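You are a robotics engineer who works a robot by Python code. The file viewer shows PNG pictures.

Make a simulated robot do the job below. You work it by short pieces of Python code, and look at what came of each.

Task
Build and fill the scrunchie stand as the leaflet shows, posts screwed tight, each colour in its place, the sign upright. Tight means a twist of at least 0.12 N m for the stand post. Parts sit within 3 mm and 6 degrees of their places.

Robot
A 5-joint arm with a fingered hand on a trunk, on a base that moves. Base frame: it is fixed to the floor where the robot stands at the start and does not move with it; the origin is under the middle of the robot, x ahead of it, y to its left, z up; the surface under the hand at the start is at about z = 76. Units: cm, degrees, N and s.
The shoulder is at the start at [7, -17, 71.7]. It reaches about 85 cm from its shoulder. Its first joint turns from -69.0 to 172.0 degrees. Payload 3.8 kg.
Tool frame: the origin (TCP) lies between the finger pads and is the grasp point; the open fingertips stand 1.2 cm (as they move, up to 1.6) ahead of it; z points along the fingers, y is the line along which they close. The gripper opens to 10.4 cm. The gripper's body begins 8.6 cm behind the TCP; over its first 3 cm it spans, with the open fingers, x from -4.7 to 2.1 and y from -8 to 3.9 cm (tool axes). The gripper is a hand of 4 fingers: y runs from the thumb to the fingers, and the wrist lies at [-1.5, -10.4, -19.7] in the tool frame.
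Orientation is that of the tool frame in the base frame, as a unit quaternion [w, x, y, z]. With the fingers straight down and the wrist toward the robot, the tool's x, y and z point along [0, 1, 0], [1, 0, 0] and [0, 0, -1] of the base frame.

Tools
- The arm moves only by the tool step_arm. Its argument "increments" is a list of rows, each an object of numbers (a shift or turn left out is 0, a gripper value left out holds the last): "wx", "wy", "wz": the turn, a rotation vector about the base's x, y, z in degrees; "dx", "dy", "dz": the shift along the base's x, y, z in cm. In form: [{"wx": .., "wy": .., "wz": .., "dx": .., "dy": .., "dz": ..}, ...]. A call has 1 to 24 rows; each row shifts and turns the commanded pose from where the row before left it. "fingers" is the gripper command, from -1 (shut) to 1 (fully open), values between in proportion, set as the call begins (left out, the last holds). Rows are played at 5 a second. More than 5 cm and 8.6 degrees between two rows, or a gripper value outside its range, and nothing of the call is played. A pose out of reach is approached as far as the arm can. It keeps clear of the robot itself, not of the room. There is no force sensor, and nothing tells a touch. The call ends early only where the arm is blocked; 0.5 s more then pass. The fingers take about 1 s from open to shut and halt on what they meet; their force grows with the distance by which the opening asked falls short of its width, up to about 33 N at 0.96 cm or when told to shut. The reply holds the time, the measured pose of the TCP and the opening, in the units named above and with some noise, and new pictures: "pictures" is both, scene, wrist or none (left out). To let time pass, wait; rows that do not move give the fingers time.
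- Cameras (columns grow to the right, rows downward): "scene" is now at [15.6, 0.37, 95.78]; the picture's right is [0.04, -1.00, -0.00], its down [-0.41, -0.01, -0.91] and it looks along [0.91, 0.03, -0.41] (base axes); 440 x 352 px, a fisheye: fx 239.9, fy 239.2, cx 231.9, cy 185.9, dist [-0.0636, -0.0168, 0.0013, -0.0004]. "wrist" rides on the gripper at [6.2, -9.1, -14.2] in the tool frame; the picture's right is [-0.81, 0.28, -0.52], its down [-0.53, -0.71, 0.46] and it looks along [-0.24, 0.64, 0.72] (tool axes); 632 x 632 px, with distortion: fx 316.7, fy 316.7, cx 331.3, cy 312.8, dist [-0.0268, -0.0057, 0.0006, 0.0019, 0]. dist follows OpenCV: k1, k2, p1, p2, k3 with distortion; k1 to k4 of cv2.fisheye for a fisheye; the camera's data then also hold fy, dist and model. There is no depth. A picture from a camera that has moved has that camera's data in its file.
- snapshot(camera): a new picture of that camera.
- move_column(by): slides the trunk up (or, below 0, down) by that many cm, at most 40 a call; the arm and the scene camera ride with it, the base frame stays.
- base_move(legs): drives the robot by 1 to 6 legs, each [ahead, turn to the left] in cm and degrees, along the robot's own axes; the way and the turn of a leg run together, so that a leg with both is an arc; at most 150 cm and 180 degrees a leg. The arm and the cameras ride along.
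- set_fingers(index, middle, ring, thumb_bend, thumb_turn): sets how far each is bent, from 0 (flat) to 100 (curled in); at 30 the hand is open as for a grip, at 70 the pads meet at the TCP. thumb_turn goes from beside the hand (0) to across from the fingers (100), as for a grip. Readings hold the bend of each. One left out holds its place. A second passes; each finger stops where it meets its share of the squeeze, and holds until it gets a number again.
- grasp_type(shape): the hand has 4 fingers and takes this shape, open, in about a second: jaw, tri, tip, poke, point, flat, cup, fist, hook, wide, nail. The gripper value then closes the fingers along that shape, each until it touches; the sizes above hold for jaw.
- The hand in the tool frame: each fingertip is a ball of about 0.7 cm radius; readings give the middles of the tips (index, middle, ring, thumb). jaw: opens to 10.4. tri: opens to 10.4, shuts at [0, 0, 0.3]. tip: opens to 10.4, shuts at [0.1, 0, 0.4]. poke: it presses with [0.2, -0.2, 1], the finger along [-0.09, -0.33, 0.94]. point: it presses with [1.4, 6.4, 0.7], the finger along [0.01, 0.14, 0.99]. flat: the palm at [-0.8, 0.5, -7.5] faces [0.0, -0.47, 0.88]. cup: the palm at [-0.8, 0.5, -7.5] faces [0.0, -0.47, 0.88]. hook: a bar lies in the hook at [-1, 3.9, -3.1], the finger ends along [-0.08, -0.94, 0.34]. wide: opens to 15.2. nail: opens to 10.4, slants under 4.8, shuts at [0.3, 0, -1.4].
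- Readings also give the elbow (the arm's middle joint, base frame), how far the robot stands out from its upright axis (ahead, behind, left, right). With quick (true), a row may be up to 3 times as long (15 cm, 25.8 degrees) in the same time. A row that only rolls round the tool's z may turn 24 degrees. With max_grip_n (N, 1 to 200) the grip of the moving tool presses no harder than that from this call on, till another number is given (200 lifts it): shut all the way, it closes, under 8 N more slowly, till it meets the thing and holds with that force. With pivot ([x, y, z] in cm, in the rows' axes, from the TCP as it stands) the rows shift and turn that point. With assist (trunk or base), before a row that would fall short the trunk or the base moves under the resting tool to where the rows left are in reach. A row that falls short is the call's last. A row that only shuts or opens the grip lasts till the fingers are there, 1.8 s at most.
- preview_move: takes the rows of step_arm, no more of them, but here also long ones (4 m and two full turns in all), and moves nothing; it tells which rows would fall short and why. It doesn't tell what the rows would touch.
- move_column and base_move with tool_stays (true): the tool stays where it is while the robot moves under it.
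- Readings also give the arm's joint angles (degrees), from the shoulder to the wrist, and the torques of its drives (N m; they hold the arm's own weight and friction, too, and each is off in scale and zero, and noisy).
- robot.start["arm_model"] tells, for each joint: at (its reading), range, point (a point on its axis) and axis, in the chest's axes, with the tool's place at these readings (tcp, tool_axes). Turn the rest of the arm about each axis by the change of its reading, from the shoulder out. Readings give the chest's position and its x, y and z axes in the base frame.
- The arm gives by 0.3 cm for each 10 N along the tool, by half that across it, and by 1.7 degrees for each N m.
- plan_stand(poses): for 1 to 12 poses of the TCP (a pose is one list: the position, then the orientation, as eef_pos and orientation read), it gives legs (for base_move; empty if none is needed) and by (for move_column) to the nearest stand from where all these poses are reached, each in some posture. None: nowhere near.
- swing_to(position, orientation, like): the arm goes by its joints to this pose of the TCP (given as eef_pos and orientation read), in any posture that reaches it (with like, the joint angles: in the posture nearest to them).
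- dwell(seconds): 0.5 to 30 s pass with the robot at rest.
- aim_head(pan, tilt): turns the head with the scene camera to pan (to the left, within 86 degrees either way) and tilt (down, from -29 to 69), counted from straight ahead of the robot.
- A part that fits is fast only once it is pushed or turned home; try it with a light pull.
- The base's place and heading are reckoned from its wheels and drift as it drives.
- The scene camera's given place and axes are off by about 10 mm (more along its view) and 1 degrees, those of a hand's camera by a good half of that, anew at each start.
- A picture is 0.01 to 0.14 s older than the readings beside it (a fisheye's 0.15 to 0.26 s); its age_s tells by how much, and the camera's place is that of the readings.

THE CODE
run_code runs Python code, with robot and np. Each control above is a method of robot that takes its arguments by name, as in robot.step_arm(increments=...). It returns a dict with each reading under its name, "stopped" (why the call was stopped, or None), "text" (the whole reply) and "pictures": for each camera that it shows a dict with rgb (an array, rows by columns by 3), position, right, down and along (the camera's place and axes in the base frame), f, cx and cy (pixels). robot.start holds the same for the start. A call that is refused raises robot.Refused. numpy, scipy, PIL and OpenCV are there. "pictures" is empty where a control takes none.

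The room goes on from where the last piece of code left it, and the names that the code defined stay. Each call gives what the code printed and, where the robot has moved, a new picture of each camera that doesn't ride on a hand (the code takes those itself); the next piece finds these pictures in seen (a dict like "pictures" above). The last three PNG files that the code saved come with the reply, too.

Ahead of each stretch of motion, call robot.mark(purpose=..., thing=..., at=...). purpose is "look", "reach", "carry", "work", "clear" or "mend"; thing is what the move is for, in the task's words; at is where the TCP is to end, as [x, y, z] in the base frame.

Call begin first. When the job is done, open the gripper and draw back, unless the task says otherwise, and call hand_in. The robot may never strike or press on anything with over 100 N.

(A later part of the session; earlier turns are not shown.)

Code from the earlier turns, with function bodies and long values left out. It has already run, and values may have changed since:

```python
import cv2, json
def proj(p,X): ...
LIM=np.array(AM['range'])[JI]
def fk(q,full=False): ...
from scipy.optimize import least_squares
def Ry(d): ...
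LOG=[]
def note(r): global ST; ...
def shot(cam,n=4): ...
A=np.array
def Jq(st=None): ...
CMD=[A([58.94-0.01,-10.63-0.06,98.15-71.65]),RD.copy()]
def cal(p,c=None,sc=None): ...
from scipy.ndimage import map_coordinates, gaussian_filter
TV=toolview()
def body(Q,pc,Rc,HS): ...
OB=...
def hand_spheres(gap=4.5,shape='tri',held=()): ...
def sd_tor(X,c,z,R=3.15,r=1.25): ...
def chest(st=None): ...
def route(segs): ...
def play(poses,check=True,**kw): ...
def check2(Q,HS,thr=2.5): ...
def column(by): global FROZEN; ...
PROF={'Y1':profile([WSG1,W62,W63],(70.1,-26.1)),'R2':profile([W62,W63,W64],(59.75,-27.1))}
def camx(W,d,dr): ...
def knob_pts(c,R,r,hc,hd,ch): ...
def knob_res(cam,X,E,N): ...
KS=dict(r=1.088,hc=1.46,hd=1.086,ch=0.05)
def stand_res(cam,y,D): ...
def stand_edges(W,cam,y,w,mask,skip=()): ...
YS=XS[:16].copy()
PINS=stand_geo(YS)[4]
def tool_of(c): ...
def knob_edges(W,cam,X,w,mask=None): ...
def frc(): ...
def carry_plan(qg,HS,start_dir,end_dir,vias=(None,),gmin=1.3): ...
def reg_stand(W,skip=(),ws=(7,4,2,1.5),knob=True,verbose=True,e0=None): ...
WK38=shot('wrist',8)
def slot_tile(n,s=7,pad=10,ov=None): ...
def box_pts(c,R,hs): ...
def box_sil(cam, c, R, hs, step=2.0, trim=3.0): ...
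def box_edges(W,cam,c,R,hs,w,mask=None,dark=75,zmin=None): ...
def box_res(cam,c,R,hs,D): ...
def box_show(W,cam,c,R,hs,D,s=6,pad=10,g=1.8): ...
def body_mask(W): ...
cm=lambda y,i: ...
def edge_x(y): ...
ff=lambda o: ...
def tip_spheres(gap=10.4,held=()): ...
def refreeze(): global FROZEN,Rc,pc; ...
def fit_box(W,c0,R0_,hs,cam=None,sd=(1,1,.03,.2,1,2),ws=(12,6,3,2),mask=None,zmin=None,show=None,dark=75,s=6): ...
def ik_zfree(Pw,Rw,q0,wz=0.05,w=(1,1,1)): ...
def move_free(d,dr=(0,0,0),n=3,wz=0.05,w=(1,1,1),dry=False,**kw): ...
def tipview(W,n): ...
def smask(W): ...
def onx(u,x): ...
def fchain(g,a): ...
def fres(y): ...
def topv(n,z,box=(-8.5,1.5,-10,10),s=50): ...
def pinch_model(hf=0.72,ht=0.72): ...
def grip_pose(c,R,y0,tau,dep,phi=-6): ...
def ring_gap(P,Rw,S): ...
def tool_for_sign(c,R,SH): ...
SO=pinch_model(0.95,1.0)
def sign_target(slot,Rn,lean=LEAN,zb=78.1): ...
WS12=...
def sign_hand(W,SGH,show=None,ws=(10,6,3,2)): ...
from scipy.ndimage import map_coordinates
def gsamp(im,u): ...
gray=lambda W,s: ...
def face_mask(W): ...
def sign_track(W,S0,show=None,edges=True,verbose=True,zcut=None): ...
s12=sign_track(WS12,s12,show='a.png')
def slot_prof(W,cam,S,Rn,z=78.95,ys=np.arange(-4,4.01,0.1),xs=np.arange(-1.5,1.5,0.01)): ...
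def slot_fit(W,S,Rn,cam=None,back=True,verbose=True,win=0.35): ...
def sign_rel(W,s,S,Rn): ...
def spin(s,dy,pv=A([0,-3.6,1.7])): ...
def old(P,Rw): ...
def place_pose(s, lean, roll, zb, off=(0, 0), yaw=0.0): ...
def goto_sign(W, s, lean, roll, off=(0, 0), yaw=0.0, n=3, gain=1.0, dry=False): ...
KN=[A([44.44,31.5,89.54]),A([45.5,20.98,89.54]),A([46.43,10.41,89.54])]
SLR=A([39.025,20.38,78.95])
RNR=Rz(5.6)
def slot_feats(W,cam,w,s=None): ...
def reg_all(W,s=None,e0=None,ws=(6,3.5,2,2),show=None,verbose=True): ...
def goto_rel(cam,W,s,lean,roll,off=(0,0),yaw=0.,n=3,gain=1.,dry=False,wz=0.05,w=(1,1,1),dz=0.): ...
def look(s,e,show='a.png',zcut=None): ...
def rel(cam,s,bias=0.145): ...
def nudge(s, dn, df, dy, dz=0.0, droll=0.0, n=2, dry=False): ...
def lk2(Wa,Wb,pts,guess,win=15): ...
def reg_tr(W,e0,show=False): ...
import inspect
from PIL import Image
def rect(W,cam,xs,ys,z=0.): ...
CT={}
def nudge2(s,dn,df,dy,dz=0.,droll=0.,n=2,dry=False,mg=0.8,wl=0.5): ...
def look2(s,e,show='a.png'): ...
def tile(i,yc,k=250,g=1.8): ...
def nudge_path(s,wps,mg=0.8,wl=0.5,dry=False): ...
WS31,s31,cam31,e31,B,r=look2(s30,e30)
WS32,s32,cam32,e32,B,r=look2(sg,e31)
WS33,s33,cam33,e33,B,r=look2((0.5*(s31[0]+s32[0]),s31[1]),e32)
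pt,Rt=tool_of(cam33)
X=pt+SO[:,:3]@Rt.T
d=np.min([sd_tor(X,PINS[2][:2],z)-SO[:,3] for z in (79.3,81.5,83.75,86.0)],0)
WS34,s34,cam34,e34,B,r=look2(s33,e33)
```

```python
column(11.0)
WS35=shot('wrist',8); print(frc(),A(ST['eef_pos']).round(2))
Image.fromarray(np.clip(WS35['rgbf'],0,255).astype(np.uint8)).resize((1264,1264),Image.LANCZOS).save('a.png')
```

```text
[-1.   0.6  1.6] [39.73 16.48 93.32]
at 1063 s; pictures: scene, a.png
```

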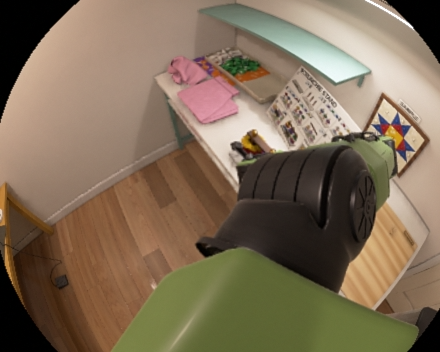

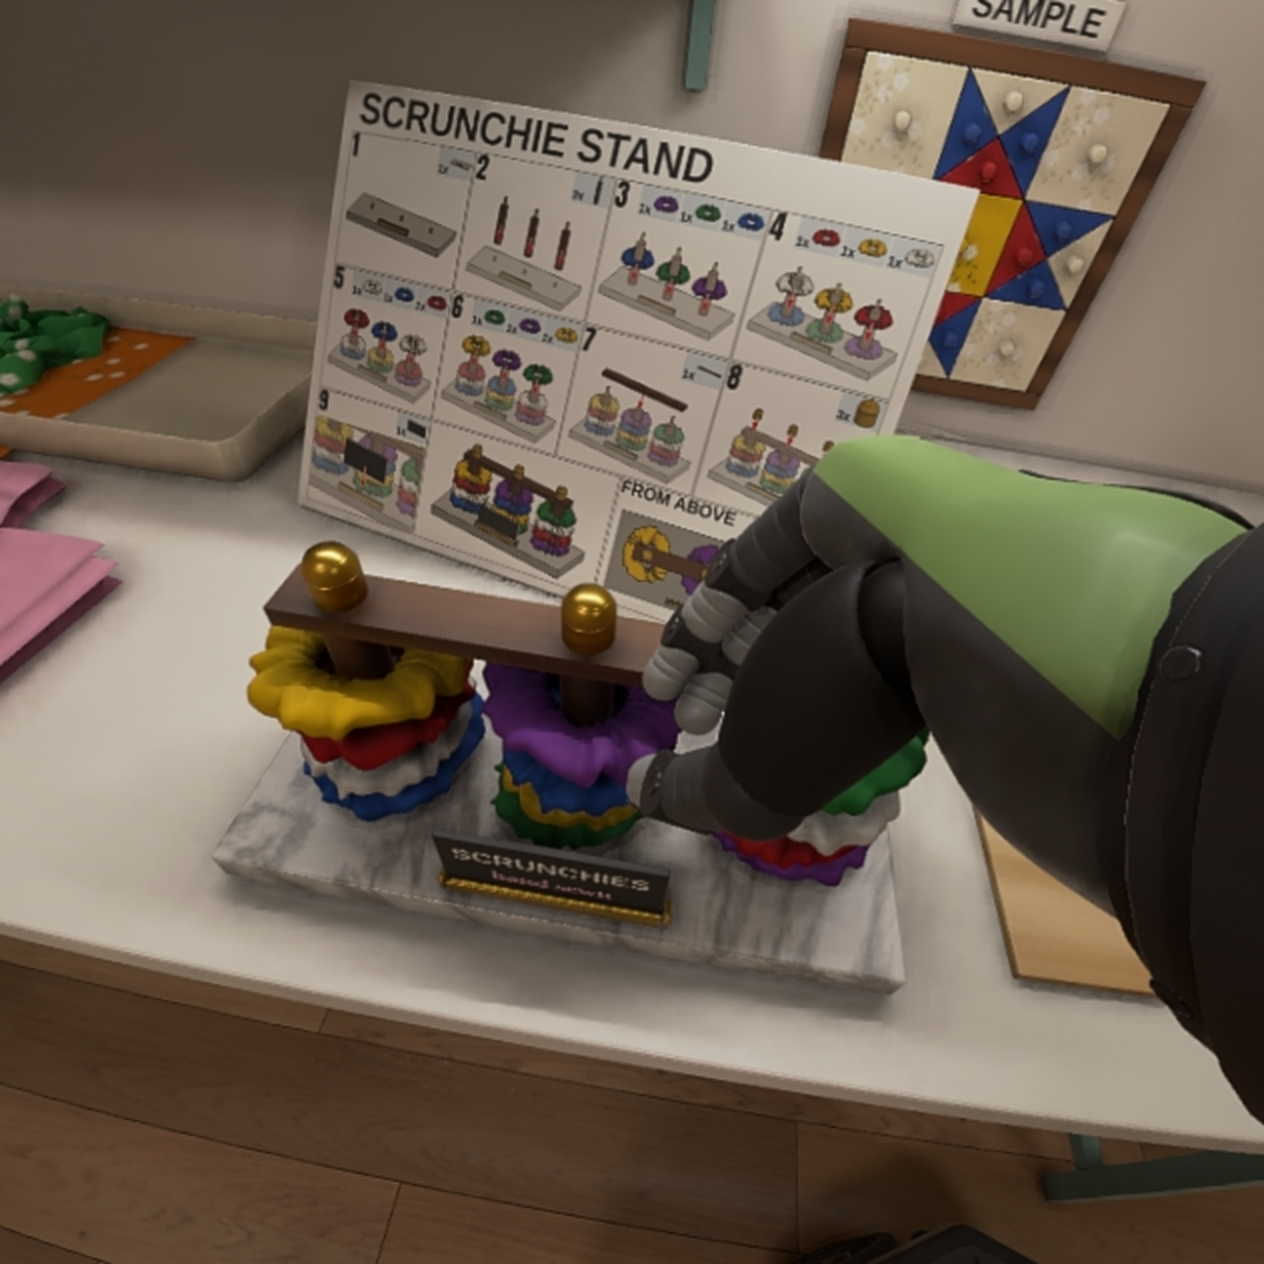

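```python
pt,Rt=tool_of(cam34); sg=(s34[0]-Rt.T@A([0,0,11.0]),s34[1])
WS35,s35,cam35,e35,B,r=look2(sg,e34); CT[35]=cam35
# overlay: upright sign
im=np.clip(WS35['rgbf'],0,255).astype(np.uint8); box=(205,405,350,475); k=9
cr=np.array(Image.fromarray(im[box[1]:box[3],box[0]:box[2]]).resize(((box[2]-box[0])*k,(box[3]-box[1])*k),Image.BICUBIC)); cr=np.clip(255*(cr/200.)**0.7,0,255).astype(np.uint8).copy()
Pp=lambda u:(int((u[0]-box[0]+.5)*k),int((u[1]-box[1]+.5)*k))
for ln,c in ((0,(0,255,0)),(6,(255,0,0)),(-6,(0,128,255))):
    for xx in (-0.15,0.15):
        for y in np.linspace(-5.1,5.1,12)+0.08:
            X=SLR+RNR@(A([0.05,y,-1.0])+Ry(ln)@A([xx,0,5.0])); cv2.circle(cr,Pp(proj(cam35,X[None])[0]),2,c,-1)
for y in np.linspace(-5,5,12): cv2.circle(cr,Pp(proj(cam35,(SLR+RNR@A([-0.34,y,0]))[None])[0]),2,(255,0,255),-1)
Image.fromarray(cr).save('b.png')
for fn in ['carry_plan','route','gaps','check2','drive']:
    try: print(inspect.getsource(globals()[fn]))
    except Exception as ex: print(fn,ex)
print(list(OB.keys())); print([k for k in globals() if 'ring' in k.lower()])
```

```text
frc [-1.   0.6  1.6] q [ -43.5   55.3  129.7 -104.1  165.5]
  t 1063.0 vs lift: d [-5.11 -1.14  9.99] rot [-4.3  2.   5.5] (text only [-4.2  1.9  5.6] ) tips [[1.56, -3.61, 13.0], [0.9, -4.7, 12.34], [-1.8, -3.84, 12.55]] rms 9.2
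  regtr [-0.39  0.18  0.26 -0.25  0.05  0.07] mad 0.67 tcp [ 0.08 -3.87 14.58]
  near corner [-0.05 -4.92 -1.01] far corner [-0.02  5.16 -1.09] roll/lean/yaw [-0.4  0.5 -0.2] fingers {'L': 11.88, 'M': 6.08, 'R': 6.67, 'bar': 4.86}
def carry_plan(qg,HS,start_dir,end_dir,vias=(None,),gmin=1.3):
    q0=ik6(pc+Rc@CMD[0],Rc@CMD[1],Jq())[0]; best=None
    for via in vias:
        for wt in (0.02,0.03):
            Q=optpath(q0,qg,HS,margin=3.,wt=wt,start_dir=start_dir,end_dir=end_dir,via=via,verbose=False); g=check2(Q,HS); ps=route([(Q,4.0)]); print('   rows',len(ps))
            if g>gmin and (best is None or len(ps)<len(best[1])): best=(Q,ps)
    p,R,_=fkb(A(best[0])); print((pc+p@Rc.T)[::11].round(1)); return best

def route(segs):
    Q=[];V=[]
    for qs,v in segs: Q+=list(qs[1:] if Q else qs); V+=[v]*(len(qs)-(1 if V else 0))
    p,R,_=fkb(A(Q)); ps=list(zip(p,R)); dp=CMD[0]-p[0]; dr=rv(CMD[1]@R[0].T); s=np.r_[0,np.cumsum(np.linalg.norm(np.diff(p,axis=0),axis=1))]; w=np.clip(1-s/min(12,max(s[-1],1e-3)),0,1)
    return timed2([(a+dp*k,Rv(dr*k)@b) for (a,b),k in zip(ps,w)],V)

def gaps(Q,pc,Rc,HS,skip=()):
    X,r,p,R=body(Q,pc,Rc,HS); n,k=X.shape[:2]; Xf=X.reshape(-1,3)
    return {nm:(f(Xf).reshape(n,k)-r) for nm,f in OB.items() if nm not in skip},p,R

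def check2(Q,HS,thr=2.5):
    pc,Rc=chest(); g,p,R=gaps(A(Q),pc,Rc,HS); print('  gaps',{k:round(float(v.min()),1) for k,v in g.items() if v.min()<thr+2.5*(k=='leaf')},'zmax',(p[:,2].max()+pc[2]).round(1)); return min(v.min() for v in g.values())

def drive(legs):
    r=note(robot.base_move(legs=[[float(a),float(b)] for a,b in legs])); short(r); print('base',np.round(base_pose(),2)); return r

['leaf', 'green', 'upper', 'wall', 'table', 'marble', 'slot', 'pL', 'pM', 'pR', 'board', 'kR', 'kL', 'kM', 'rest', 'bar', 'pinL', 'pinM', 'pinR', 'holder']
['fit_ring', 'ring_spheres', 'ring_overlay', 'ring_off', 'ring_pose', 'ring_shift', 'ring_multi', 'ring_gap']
at 1063 s; pictures: a.png, b.png
```

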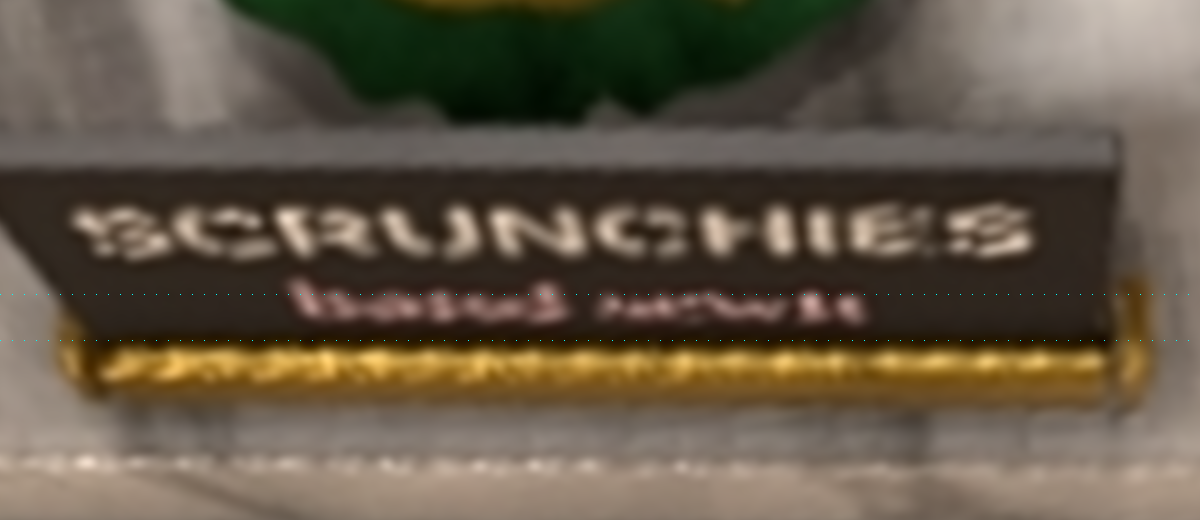

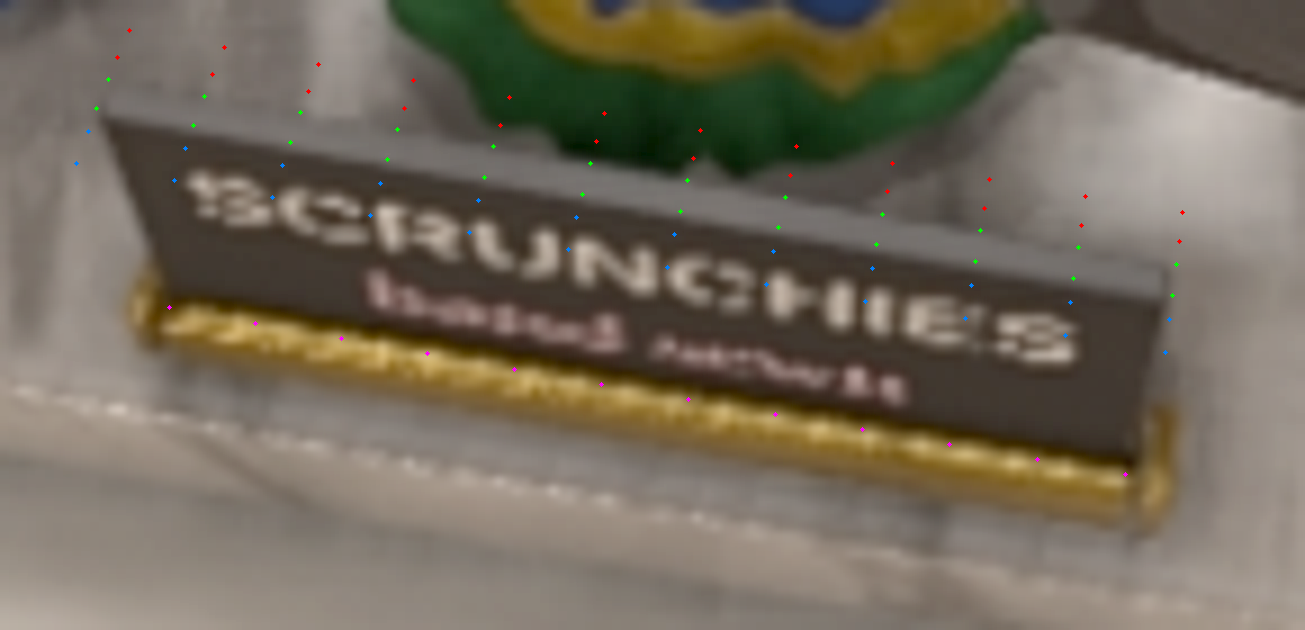

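```python
for d,dr in (((-6,-12,5),(0,0,0)),((-7,-10,6),(0,0,0)),((-8,-12,6),(0,0,10))):
    move_free(d,dr,n=6,dry=True,wz=3,w=(1,1,0.3))
pics=[(k,v['st']['t']) for k,v in globals().items() if isinstance(v,dict) and 'rgbf' in v and 'st' in v and v['rgbf'].shape[0]==632 and v['st']['t']>700]
print(sorted(pics,key=lambda a:a[1]))
```

```text
  q [ -40.3   38.6  152.4 -133.6  165.8] z off 0.66 rot off [ -5.4    7.14 -14.66]
  q [ -39.2   41.6  153.9 -131.5  160.6] z off 0.7 rot off [-5.34  7.38 -6.86]
  q [ -46.7   43.9  158.4 -124.8  158.9] z off 0.99 rot off [-9.    9.07 -8.44]
[('WA', 707.2), ('WB', 709.8), ('WC', 710.9), ('WD', 712.0), ('WE', 713.4), ('W2_', 735.2), ('W_h', 784.9), ('W_d', 786.3), ('W3_', 787.4), ('W4_', 788.4), ('W5_', 793.5), ('W6_', 796.3), ('W7_', 797.5), ('WV', 838.9), ('WG', 841.8), ('WH', 844.9), ('WP', 847.7), ('WGu', 849.9), ('WN', 852.3), ('WB1', 866.5), ('WB2', 868.9), ('WB3', 870.1), ('WB4', 871.4), ('WB5', 872.8), ('WB6', 873.9), ('WB7', 875.1), ('WB8', 876.6), ('WB9', 880.3), ('WB10', 883.1), ('WB11', 887.7), ('WB12', 893.5), ('WB13', 894.5), ('WB14', 895.8), ('WB15', 896.9), ('WB16', 901.0), ('c16', 901.0), ('WB17', 903.5), ('WB18', 903.9), ('c18', 903.9), ('WB19', 904.7), ('WB20', 905.6), ('WM', 914.1), ('WB21', 915.6), ('WK0', 915.6), ('WK1', 916.7), ('WK2', 921.4), ('WK3', 922.6), ('WK4', 923.9), ('WK5', 925.0), ('WK6', 930.2), ('WK7', 931.8), ('WK8', 933.2), ('WK9', 934.1), ('WK10', 935.0), ('WK11', 935.8), ('WK12', 936.7), ('WK13', 937.6), ('WK14', 938.6), ('WK15', 939.5), ('WK16', 940.3), ('WK17', 942.3), ('WK18', 943.4), ('WK19', 952.4), ('WK20', 953.7), ('WK21', 955.0), ('WK22', 956.4), ('WK23', 961.0), ('WK24', 962.4), ('WK25', 963.4), ('WK26', 964.3), ('WK27', 967.4), ('WK28', 972.7), ('WK29', 974.3), ('WK30', 975.6), ('WK31',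 977.2), ('WK32', 977.2), ('WK33', 981.4), ('WK34', 983.1), ('WK35', 984.1), ('WK36', 985.0), ('WK37', 985.9), ('WK38', 989.4), ('WS1', 999.1), ('WS2', 1000.4), ('WS3', 1001.6), ('WS4', 1002.9), ('WS5', 1003.8), ('WS6', 1011.6), ('WS7', 1018.9), ('WS8', 1020.4), ('WS9', 1021.7), ('WS10', 1022.7), ('WS11', 1027.7), ('WS12', 1030.9), ('WS13', 1035.0), ('cam13', 1035.0), ('WS14', 1037.1), ('cam14', 1037.1), ('WS15', 1038.3), ('cam15', 1038.3), ('WS16', 1043.4), ('cam16', 1043.4), ('WS17', 1045.3), ('cam17', 1045.3), ('WS18', 1046.2), ('cam18', 1046.2), ('WS19', 1046.9), ('cam19', 1046.9), ('ref', 1046.9), ('cref', 1046.9), ('WS20', 1048.0), ('cam20', 1048.0), ('W', 1048.6), ('cam', 1048.6), ('WS21', 1048.6), ('cam21', 1048.6), ('cam22', 1048.6), ('WS22', 1048.6), ('WS23', 1049.7), ('cam23', 1049.7), ('WS24', 1050.3), ('cam24', 1050.3), ('WS25', 1051.5), ('cam25', 1051.5), ('WS26', 1053.3), ('cam26', 1053.3), ('WS27', 1053.9), ('cam27', 1053.9), ('WS28', 1054.7), ('cam28', 1054.7), ('WS29', 1055.6), ('cam29', 1055.6), ('WS30', 1056.6), ('cam30', 1056.6), ('WS31', 1058.1), ('cam31', 1058.1), ('WS32', 1059.0), ('cam32', 1059.0), ('WS33', 1060.2), ('cam33', 1060.2), ('WS34', 1061.1), ('cam34', 1061.1), ('WS35', 1063.0), ('cam35', 1063.0)]
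at 1063 s; pictures: none, as the robot has not moved
```

```python
print(LIM)
pc,Rc=chest(); q0=Jq(); print(q0, pc, ST['elbow'])
HSo=hand_spheres(10.4,'tri')
def view_ok(q):
    p,R=fk(q); P=pc+Rc@p; Rw=Rc@R; cpos=P+Rw@TV['position']
    pts=A([[*PINS[i][:2],z] for i in range(3) for z in (79.3,86,92)]+[SLR+[0,0,2]]); pts=np.r_[pts,A([[PINS[2][0],PINS[2][1]-4.5,86],[PINS[2][0]-4.4,PINS[2][1],86]])]
    T=(pts-P)@Rw; u=proj(TV,T); return P,Rw,u,cpos
rng=np.random.default_rng(0); best=[]
bm=cv2.dilate(body_mask(WS35).astype(np.uint8),np.ones((25,25),np.uint8))
for it in range(30000):
    q=q0+rng.uniform(-1,1,5)*A([30,30,25,25,45])
    if (q<LIM[:,0]+4).any() or (q>LIM[:,1]-4).any(): continue
    P,Rw,u,cp=view_ok(q)
    if P[0]>36 or P[2]<96 or P[2]>108: continue
    if (u<25).any() or (u>607).any(): continue
    ui=u.round().astype(int)
    if bm[ui[:,1],ui[:,0]].any(): continue
    best.append((np.linalg.norm((q-q0)*A([1,1,1,.7,.4])),q,P,cp))
best.sort(key=lambda a:a[0]); print(len(best))
for b in best[:10]: print(round(b[0],1),b[1].round(0),b[2].round(1),b[3].round(1))
```

```text
[[ -66.  170.]
 [ -23.  147.]
 [   2.  144.]
 [-115.  115.]
 [-172.  172.]]
[ -43.5   55.3  129.7 -104.1  165.5] [  9.9        -26.14       135.52355319] [50.71, -7.02, 119.26]
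3
37.1 [ -17.   31.  137. -101.  166.] [19.4 23.5 98.6] [ 19.9  18.3 116.9]
37.2 [ -20.   29.  139. -110.  156.] [21.  18.9 96.4] [ 19.1  16.9 115.2]
37.3 [ -21.   27.  138. -102.  157.] [18.9 19.9 96.3] [ 18.8  16.6 115. ]
at 1063 s; pictures: none, as the robot has not moved
```

```python
def view_R(q):
    p,R=fk(q); P=pc+Rc@p; Rw=Rc@R; a=np.radians(np.arange(0,360,45))
    pts=np.r_[np.c_[PINS[2][0]+4.4*np.cos(a),PINS[2][1]+4.4*np.sin(a),np.full(8,86)],[[PINS[2][0]-4.4,PINS[2][1],79.3],[*PINS[2][:2],92],SLR+[0,0,2]]]
    return P,Rw,proj(TV,(pts-P)@Rw),P+Rw@TV['position']
bm=body_mask(WS35); best=[]
for it in range(60000):
    q=q0+rng.uniform(-1,1,5)*A([25,25,20,25,40])
    if (q<LIM[:,0]+3).any() or (q>LIM[:,1]-3).any(): continue
    P,Rw,u,cp=view_R(q)
    if P[2]<97 or P[2]>110 or P[0]>42 or (P[0]>35 and P[2]<102): continue
    if (u<25).any() or (u>607).any(): continue
    ui=u.round().astype(int)
    if bm[ui[:,1],ui[:,0]].any(): continue
    best.append((np.linalg.norm((q-q0)*A([1,1,1,.7,.4])),q,P,cp,u.mean(0)))
best.sort(key=lambda a:a[0]); print(len(best))
for b in best[:14]: print(round(b[0],1),b[1].round(0),b[2].round(1),b[3].round(1),b[4].round(0))
```

```text
99
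17.2 [ -38.   71.  131. -109.  160.] [ 39.3  25.7 102.9] [ 25.6  20.9 115.3] [494. 511.]
17.4 [ -39.   70.  134. -111.  150.] [ 38.6  23.4 102.1] [ 24.4  19.2 114.1] [441. 514.]
17.7 [ -39.   72.  130. -105.  158.] [ 38.9  26.3 102.4] [ 25.4  21.1 114.8] [500. 521.]
18.0 [ -35.   69.  135. -105.  148.] [ 35.4  25.5 102.5] [ 22.8  19.8 115.5] [483. 500.]
18.3 [ -37.   67.  134. -101.  138.] [ 34.5  24.  100.1] [ 21.9  18.3 113.3] [458. 499.]
18.4 [ -36.   71.  134. -106.  152.] [ 36.3  26.3 103.2] [ 23.4  20.5 116. ] [496. 509.]
18.4 [ -40.   71.  134. -110.  149.] [ 38.8  23.4 102.1] [ 24.3  19.1 113.8] [433. 526.]
19.2 [ -36.   70.  136. -109.  150.] [ 36.3  25.  103.6] [ 23.   19.6 116.2] [473. 508.]
19.5 [ -36.   71.  136. -107.  150.] [ 35.5  25.7 103.6] [ 22.6  19.7 116.3] [485. 511.]
19.6 [ -32.   66.  135. -105.  139.] [ 33.8  25.3 102.3] [ 21.4  19.6 115.5] [476. 497.]
19.8 [-37.  67. 136. -97. 135.] [32.  24.  99.9] [ 20.7  17.4 113.7] [477. 491.]
20.1 [ -40.   73.  136. -107.  151.] [ 36.7  24.3 102.9] [ 23.2  18.6 115.1] [460. 518.]
20.4 [ -32.   62.  135. -103.  129.] [ 33.3  23.9 100.1] [ 20.7  18.6 113.4] [453. 491.]
20.7 [ -38.   72.  138. -106.  150.] [ 34.8  24.9 103.7] [ 22.1  18.6 116.4] [477. 509.]
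at 1063 s; pictures: none, as the robot has not moved
```

```python
qs=ik_zfree(pc+Rc@CMD[0],Rc@CMD[1],Jq(),wz=3)[0]; qg=A([-35.,70,136,-104,146]); Q=[qs+(qg-qs)*f for f in np.linspace(0,1,21)]
X,r_,p,R=body(A(Q),pc,Rc,HSo); print((pc+p@Rc.T)[::4].round(1))
print('knobs',[round(float((np.linalg.norm(X-A([*PINS[i][:2],91.0]),axis=2)-r_-1.6).min()),1) for i in range(3)]); check2(Q,HSo,thr=6)
P,Rw,u,cp=view_R(qg); print(u.round(0).tolist())
ok=min((np.linalg.norm(X-A([*PINS[i][:2],91.0]),axis=2)-r_-1.6).min() for i in range(3))>1.5
if ok:
    robot.mark(purpose='clear',thing='hand away from the finished stand',at=[float(v) for v in P.round(1)])
    play(route([(Q,3.0)]),fingers=1.0)
    print(ST['finger_gap'],ST['shape'],ST['bend'],A(ST['eef_pos']).round(1))
    WF=shot('wrist',10); Image.fromarray(np.clip(WF['rgbf'],0,255).astype(np.uint8)).resize((1264,1264),Image.LANCZOS).save('a.png')
```

```text
[[ 39.7  16.6  93.4]
 [ 38.6  18.8  95.2]
 [ 37.5  20.9  97.1]
 [ 36.3  22.7  99.1]
 [ 35.2  24.4 101.1]
 [ 34.1  25.9 103.2]]
knobs [8.9, 2.1, 3.2]
  gaps {'pM': 3.8, 'pR': 4.2, 'kR': 5.6, 'kM': 5.7, 'bar': 2.7, 'pinM': 2.2, 'pinR': 3.3} zmax 103.2
[[513.0, 468.0], [482.0, 459.0], [463.0, 472.0], [465.0, 504.0], [493.0, 539.0], [530.0, 551.0], [550.0, 531.0], [541.0, 496.0], [463.0, 563.0], [536.0, 469.0], [371.0, 514.0]]
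9.73 tri [31.0, 30.0, 95.0, 33.0, 97.0] [ 34.1  25.8 103.1]
at 1066 s; pictures: scene, a.png
```

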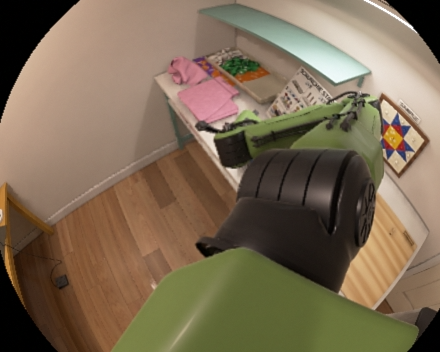

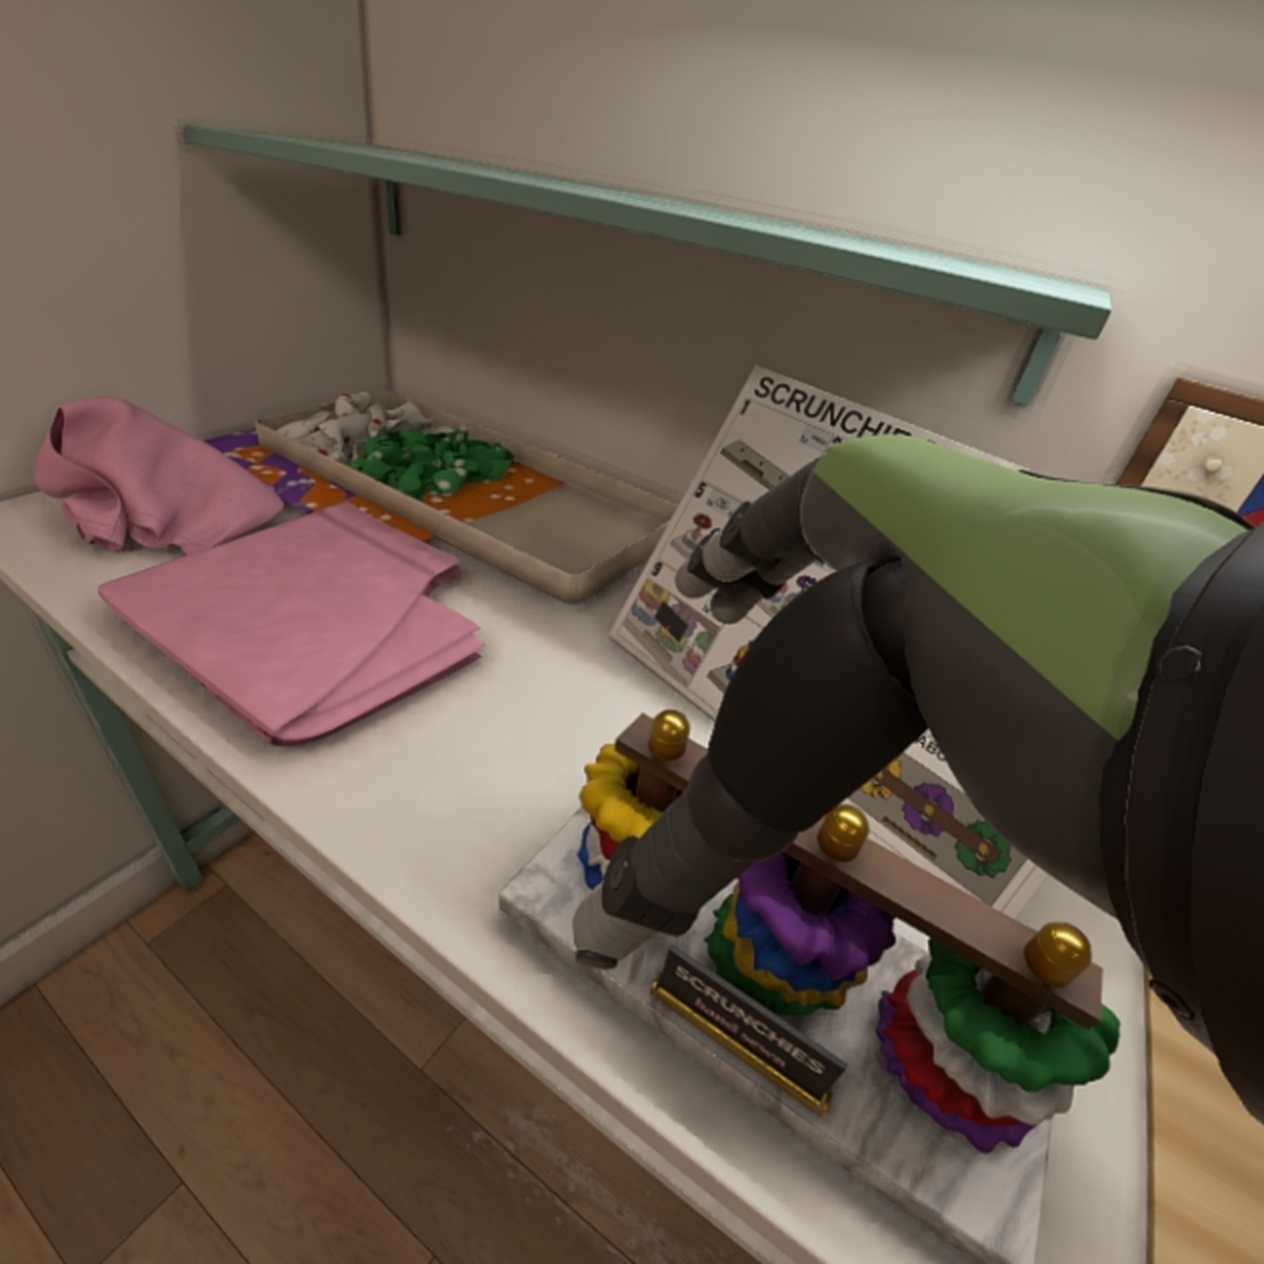

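```python
cF=reg_stand(WF,knob=False) if False else None
cand=['WK30','WK31','WK38','WS1','WS6','WS7','WS8','WS9','WS10','WS11','WS12','WS35','WF']
tiles=[]
for n in cand:
    W_=globals()[n]; c=cal(W_); C=A([*PINS[2][:2],85.0]); u=proj(c,C[None])[0]; d=np.linalg.norm(C-c['position']); hw=316.7*8/d*1.15
    print(n,(c['position']-C).round(1),u.round(0))
    M=A([[300/(2*hw),0,150-u[0]*300/(2*hw)],[0,300/(2*hw),150-u[1]*300/(2*hw)]]); t=cv2.warpAffine(np.clip(W_['rgbf']*1.3,0,255).astype(np.uint8),M,(300,300),flags=cv2.INTER_CUBIC); cv2.putText(t,n,(5,22),0,0.7,(0,255,255),2); tiles.append(t)
while len(tiles)%5: tiles.append(np.zeros((300,300,3),np.uint8))
Image.fromarray(np.vstack([np.hstack(tiles[i:i+5]) for i in range(0,len(tiles),5)])).save('a.png')
```

```text
WK30 [ 26.6 -30.6   7.9] [-10000. -10000.]
WK31 [ 26.6 -30.4  16.8] [-10000. -10000.]
WK38 [-11.2  -4.6  24.8] [276. 402.]
WS1 [ 27.7 -56.5  12.5] [ 284. -124.]
WS6 [ 27.9 -55.9  18.7] [248. -85.]
WS7 [ 27.7 -49.5  15.8] [-10000. -10000.]
WS8 [ 27.7 -49.3  11.9] [-10000. -10000.]
WS9 [ 27.9 -49.3  11.8] [-10000. -10000.]
WS10 [ 27.7 -49.3  14.7] [-10000. -10000.]
WS11 [  6.3 -21.3  30.6] [-10000. -10000.]
WS12 [-18.7   5.2  30.5] [385. 413.]
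WS35 [-17.8   5.3  23.7] [405. 371.]
WF [-24.5   8.9  31.4] [499. 505.]
at 1066 s; pictures: a.png
```

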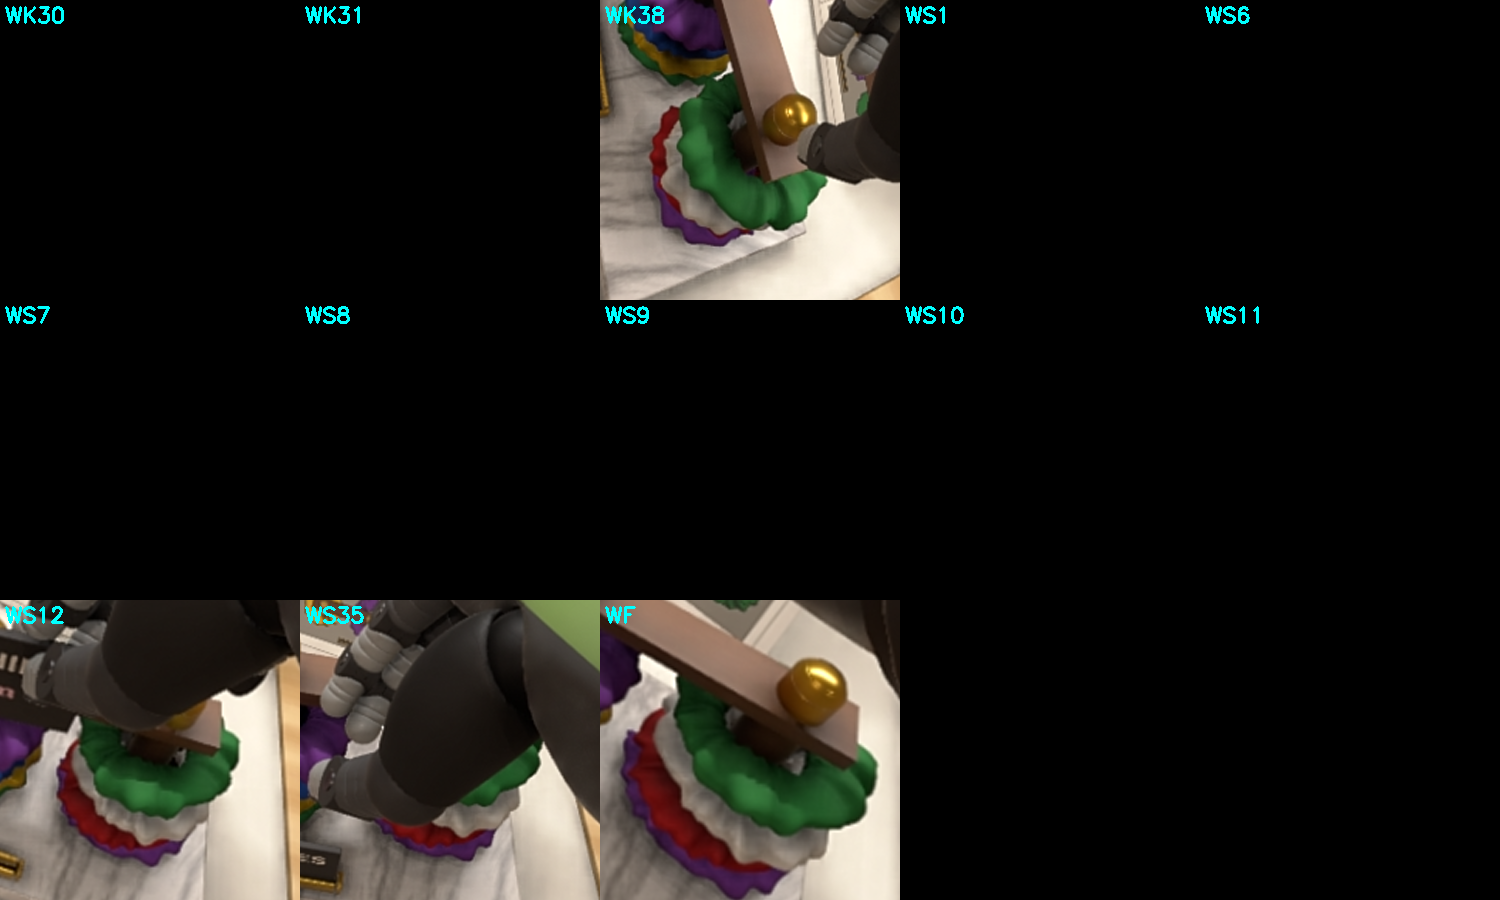

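```python
def rect_h(W,cam,c,z,hw=6.,k=50):
    g=np.arange(hw,-hw,-1/k); G=np.stack(np.meshgrid(g,g,indexing='ij'),-1).reshape(-1,2); u=proj(cam,np.c_[G+c,np.full(len(G),z)])
    return np.stack([map_coordinates(W['rgbf'][...,ch],[u[:,1],u[:,0]],order=3,mode='nearest') for ch in range(3)],-1).reshape(len(g),len(g),3)
ca,cb=cal(WS12),cal(WF); cR=A(PINS[2][:2])
def colmask(im,nm):
    r,g,b=im[...,0]+1,im[...,1]+1,im[...,2]+1; s=r+g+b
    v={'green':(g-r)/s-0.08,'red':(r-np.maximum(g,b))/s-0.3,'purple':(b-g)/s-0.1}[nm]
    return np.clip(v/0.1+0.5,0,1)
tl=[]
g_=np.arange(6,-6,-1/50); GX,GY=np.meshgrid(g_,g_,indexing='ij'); rr=np.hypot(GX,GY); ang=np.degrees(np.arctan2(GY,-GX))
from scipy.ndimage import shift as ndshift
for nm,z,al in (('green',86.0,(-125,75)),('red',81.5,(-20,85)),('purple',79.3,(-45,70))):
    Ia,Ib=rect_h(WS12,ca,cR,z),rect_h(WF,cb,cR,z); Ma,Mb=[gaussian_filter(colmask(I,nm),3) for I in (Ia,Ib)]
    m=(rr>3.95)&(rr<5.3)&(ang>al[0])&(ang<al[1]); ii,jj=np.nonzero(m)
    def rs(x):
        th=np.radians(x[2]); di,dj=ii-300,jj-300; return (map_coordinates(Mb,[300+di*np.cos(th)-dj*np.sin(th)-x[0]*50,300+di*np.sin(th)+dj*np.cos(th)-x[1]*50],order=1)-Ma[ii,jj])
    so=least_squares(rs,[0,0,0.],x_scale=[.1,.1,1],diff_step=None,jac='3-point'); print(nm,'after - before: dx,dy,rot',so.x.round(2),'rms',np.std(so.fun).round(3))
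    tl.append(np.hstack([np.clip(Ia*1.3,0,255),np.clip(Ib*1.3,0,255),np.stack([Ma,Mb,Mb],-1)*255]).astype(np.uint8))
# the bar's end as a fixed reference
Ia,Ib=rect_h(WS12,ca,cR,89.54),rect_h(WF,cb,cR,89.54); tl.append(np.hstack([np.clip(Ia*1.3,0,255),np.clip(Ib*1.3,0,255),np.clip(np.stack([Ia[...,0],Ib[...,0],Ib[...,0]],-1)*1.3,0,255)]).astype(np.uint8))
Image.fromarray(np.vstack(tl)).resize((1200,1600),Image.LANCZOS).save('a.png')
```

```text
green after - before: dx,dy,rot [ 0.39 -0.27  0.53] rms 0.155
red after - before: dx,dy,rot [ 0.32 -0.16  0.15] rms 0.106
purple after - before: dx,dy,rot [ 0.28 -0.01  1.53] rms 0.188
at 1066 s; pictures: a.png
```

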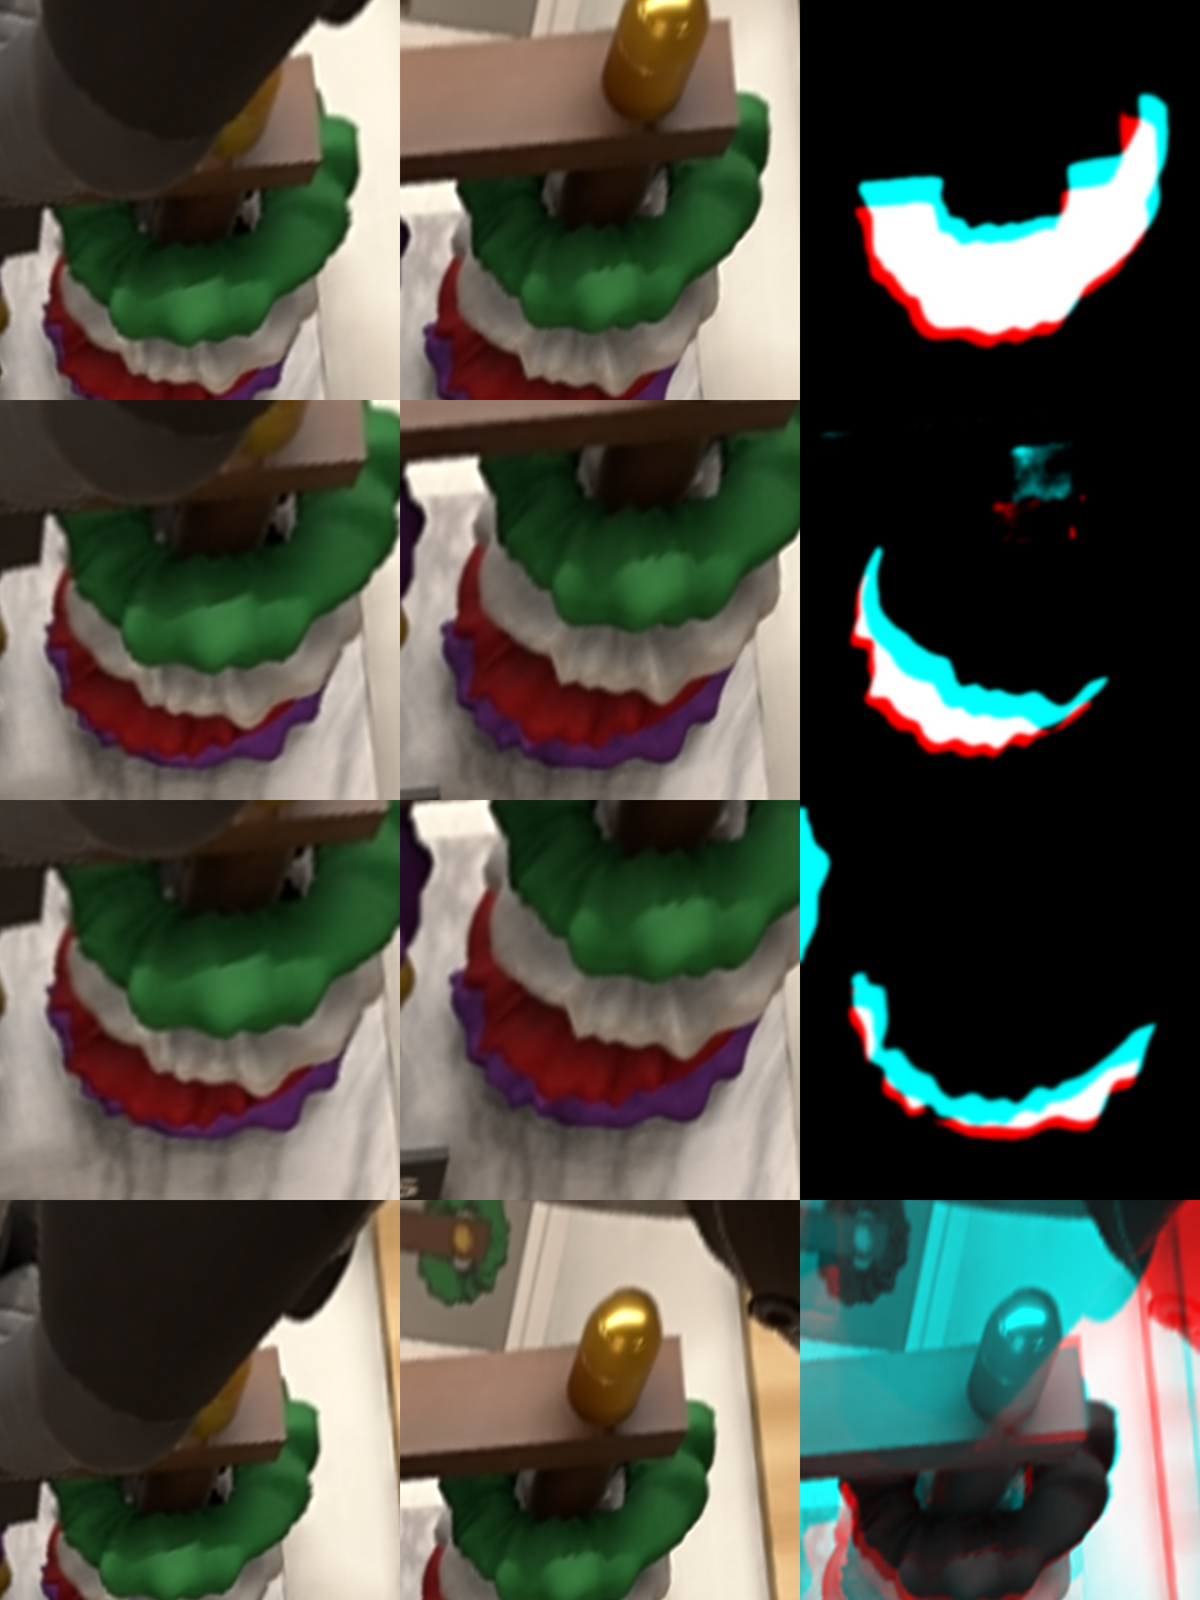

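```python
print(PROF.keys())
def sign_mask(W,s):
    m=np.zeros((632,632),np.uint8); C=A([[a,b,c] for a in(-.3,.3) for b in(-5.3,5.3) for c in(-2.7,2.7)]); cv2.fillConvexPoly(m,cv2.convexHull(proj(TV,s[0]+C@s[1].T).round().astype(np.int32)),1); return m
MK={'WS12':body_mask(WS12)|sign_mask(WS12,s12),'WS35':body_mask(WS35),'WF':body_mask(WF),'WK38':body_mask(WK38)}
CAMS={}
for n in MK:
    W_=globals()[n]; e=np.zeros(6); sd=A([.3,.3,.15,.2,.2,.3]); KX=[knob_pts(k,np.eye(3),**KS) for k in KN]
    for w in (6,3.5,2,2):
        cam=camx(W_,e[:3],e[3:]); Db=stand_edges(W_,cam,YS,w,MK[n],(0,1,2)); Dk=[knob_edges(W_,cam,X,w,MK[n]) for X in KX]
        def parts(y): c=camx(W_,y[:3],y[3:]); return stand_res(c,YS,Db)+[knob_res(c,X,E[o],N[o]) if o.sum() else np.zeros(0) for X,(E,N,o) in zip(KX,Dk)]
        e=least_squares(lambda y:np.r_[np.concatenate(parts(y))/0.6,y/sd],e,loss='soft_l1').x
    CAMS[n]=camx(W_,e[:3],e[3:]); print(n,e.round(2),[(len(r),round(float(np.median(r)),2)) for r in parts(e) if len(r)])
tl=[]
for z,c0,hw in ((78.1,A([42.,10.4]),8.),(89.54,cR,4.)):
    row=[np.clip(rect_h(globals()[n],CAMS[n],c0,z,hw,k=200/hw)*1.3,0,255).astype(np.uint8)[:400,:400].copy() for n in ('WK38','WS12','WS35','WF')]
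    for t in row: t[::50,::4]=(0,255,255); t[::4,::50]=(0,255,255)
    tl.append(np.hstack(row))
row=[np.clip(rect_h(globals()[n],CAMS[n],cR,86.0,6.,k=200/6)*1.3,0,255).astype(np.uint8)[:400,:400].copy() for n in ('WK38','WS12','WS35','WF')]
for t in row: t[::50,::4]=(0,255,255); t[::4,::50]=(0,255,255)
tl.append(np.hstack(row)); Image.fromarray(np.vstack(tl)).save('a.png')
```

```text
dict_keys(['Y1', 'R2', 'B2', 'W2', 'R1', 'P2'])
WS12 [-0.07  0.05  0.02 -0.03 -0.    0.3 ] [(4, -0.06), (8, -0.05), (22, 0.02), (3, -0.08)]
WS35 [-0.23  0.02  0.09  0.   -0.    0.5 ] [(30, 0.02), (23, 0.07), (7, 0.09), (59, -0.03), (56, -0.02)]
WF [-0.35 -0.06 -0.01  0.03 -0.02  0.27] [(25, 0.15), (5, 0.1), (9, 0.11), (9, -0.07), (29, -0.01), (55, 0.15)]
WK38 [ 0.05 -0.3   0.04  0.19 -0.05  0.08] [(51, 0.15), (36, 0.09), (6, 0.07), (3, 0.16), (53, -0.08), (53, 0.07), (47, 0.08)]
at 1066 s; pictures: a.png
```

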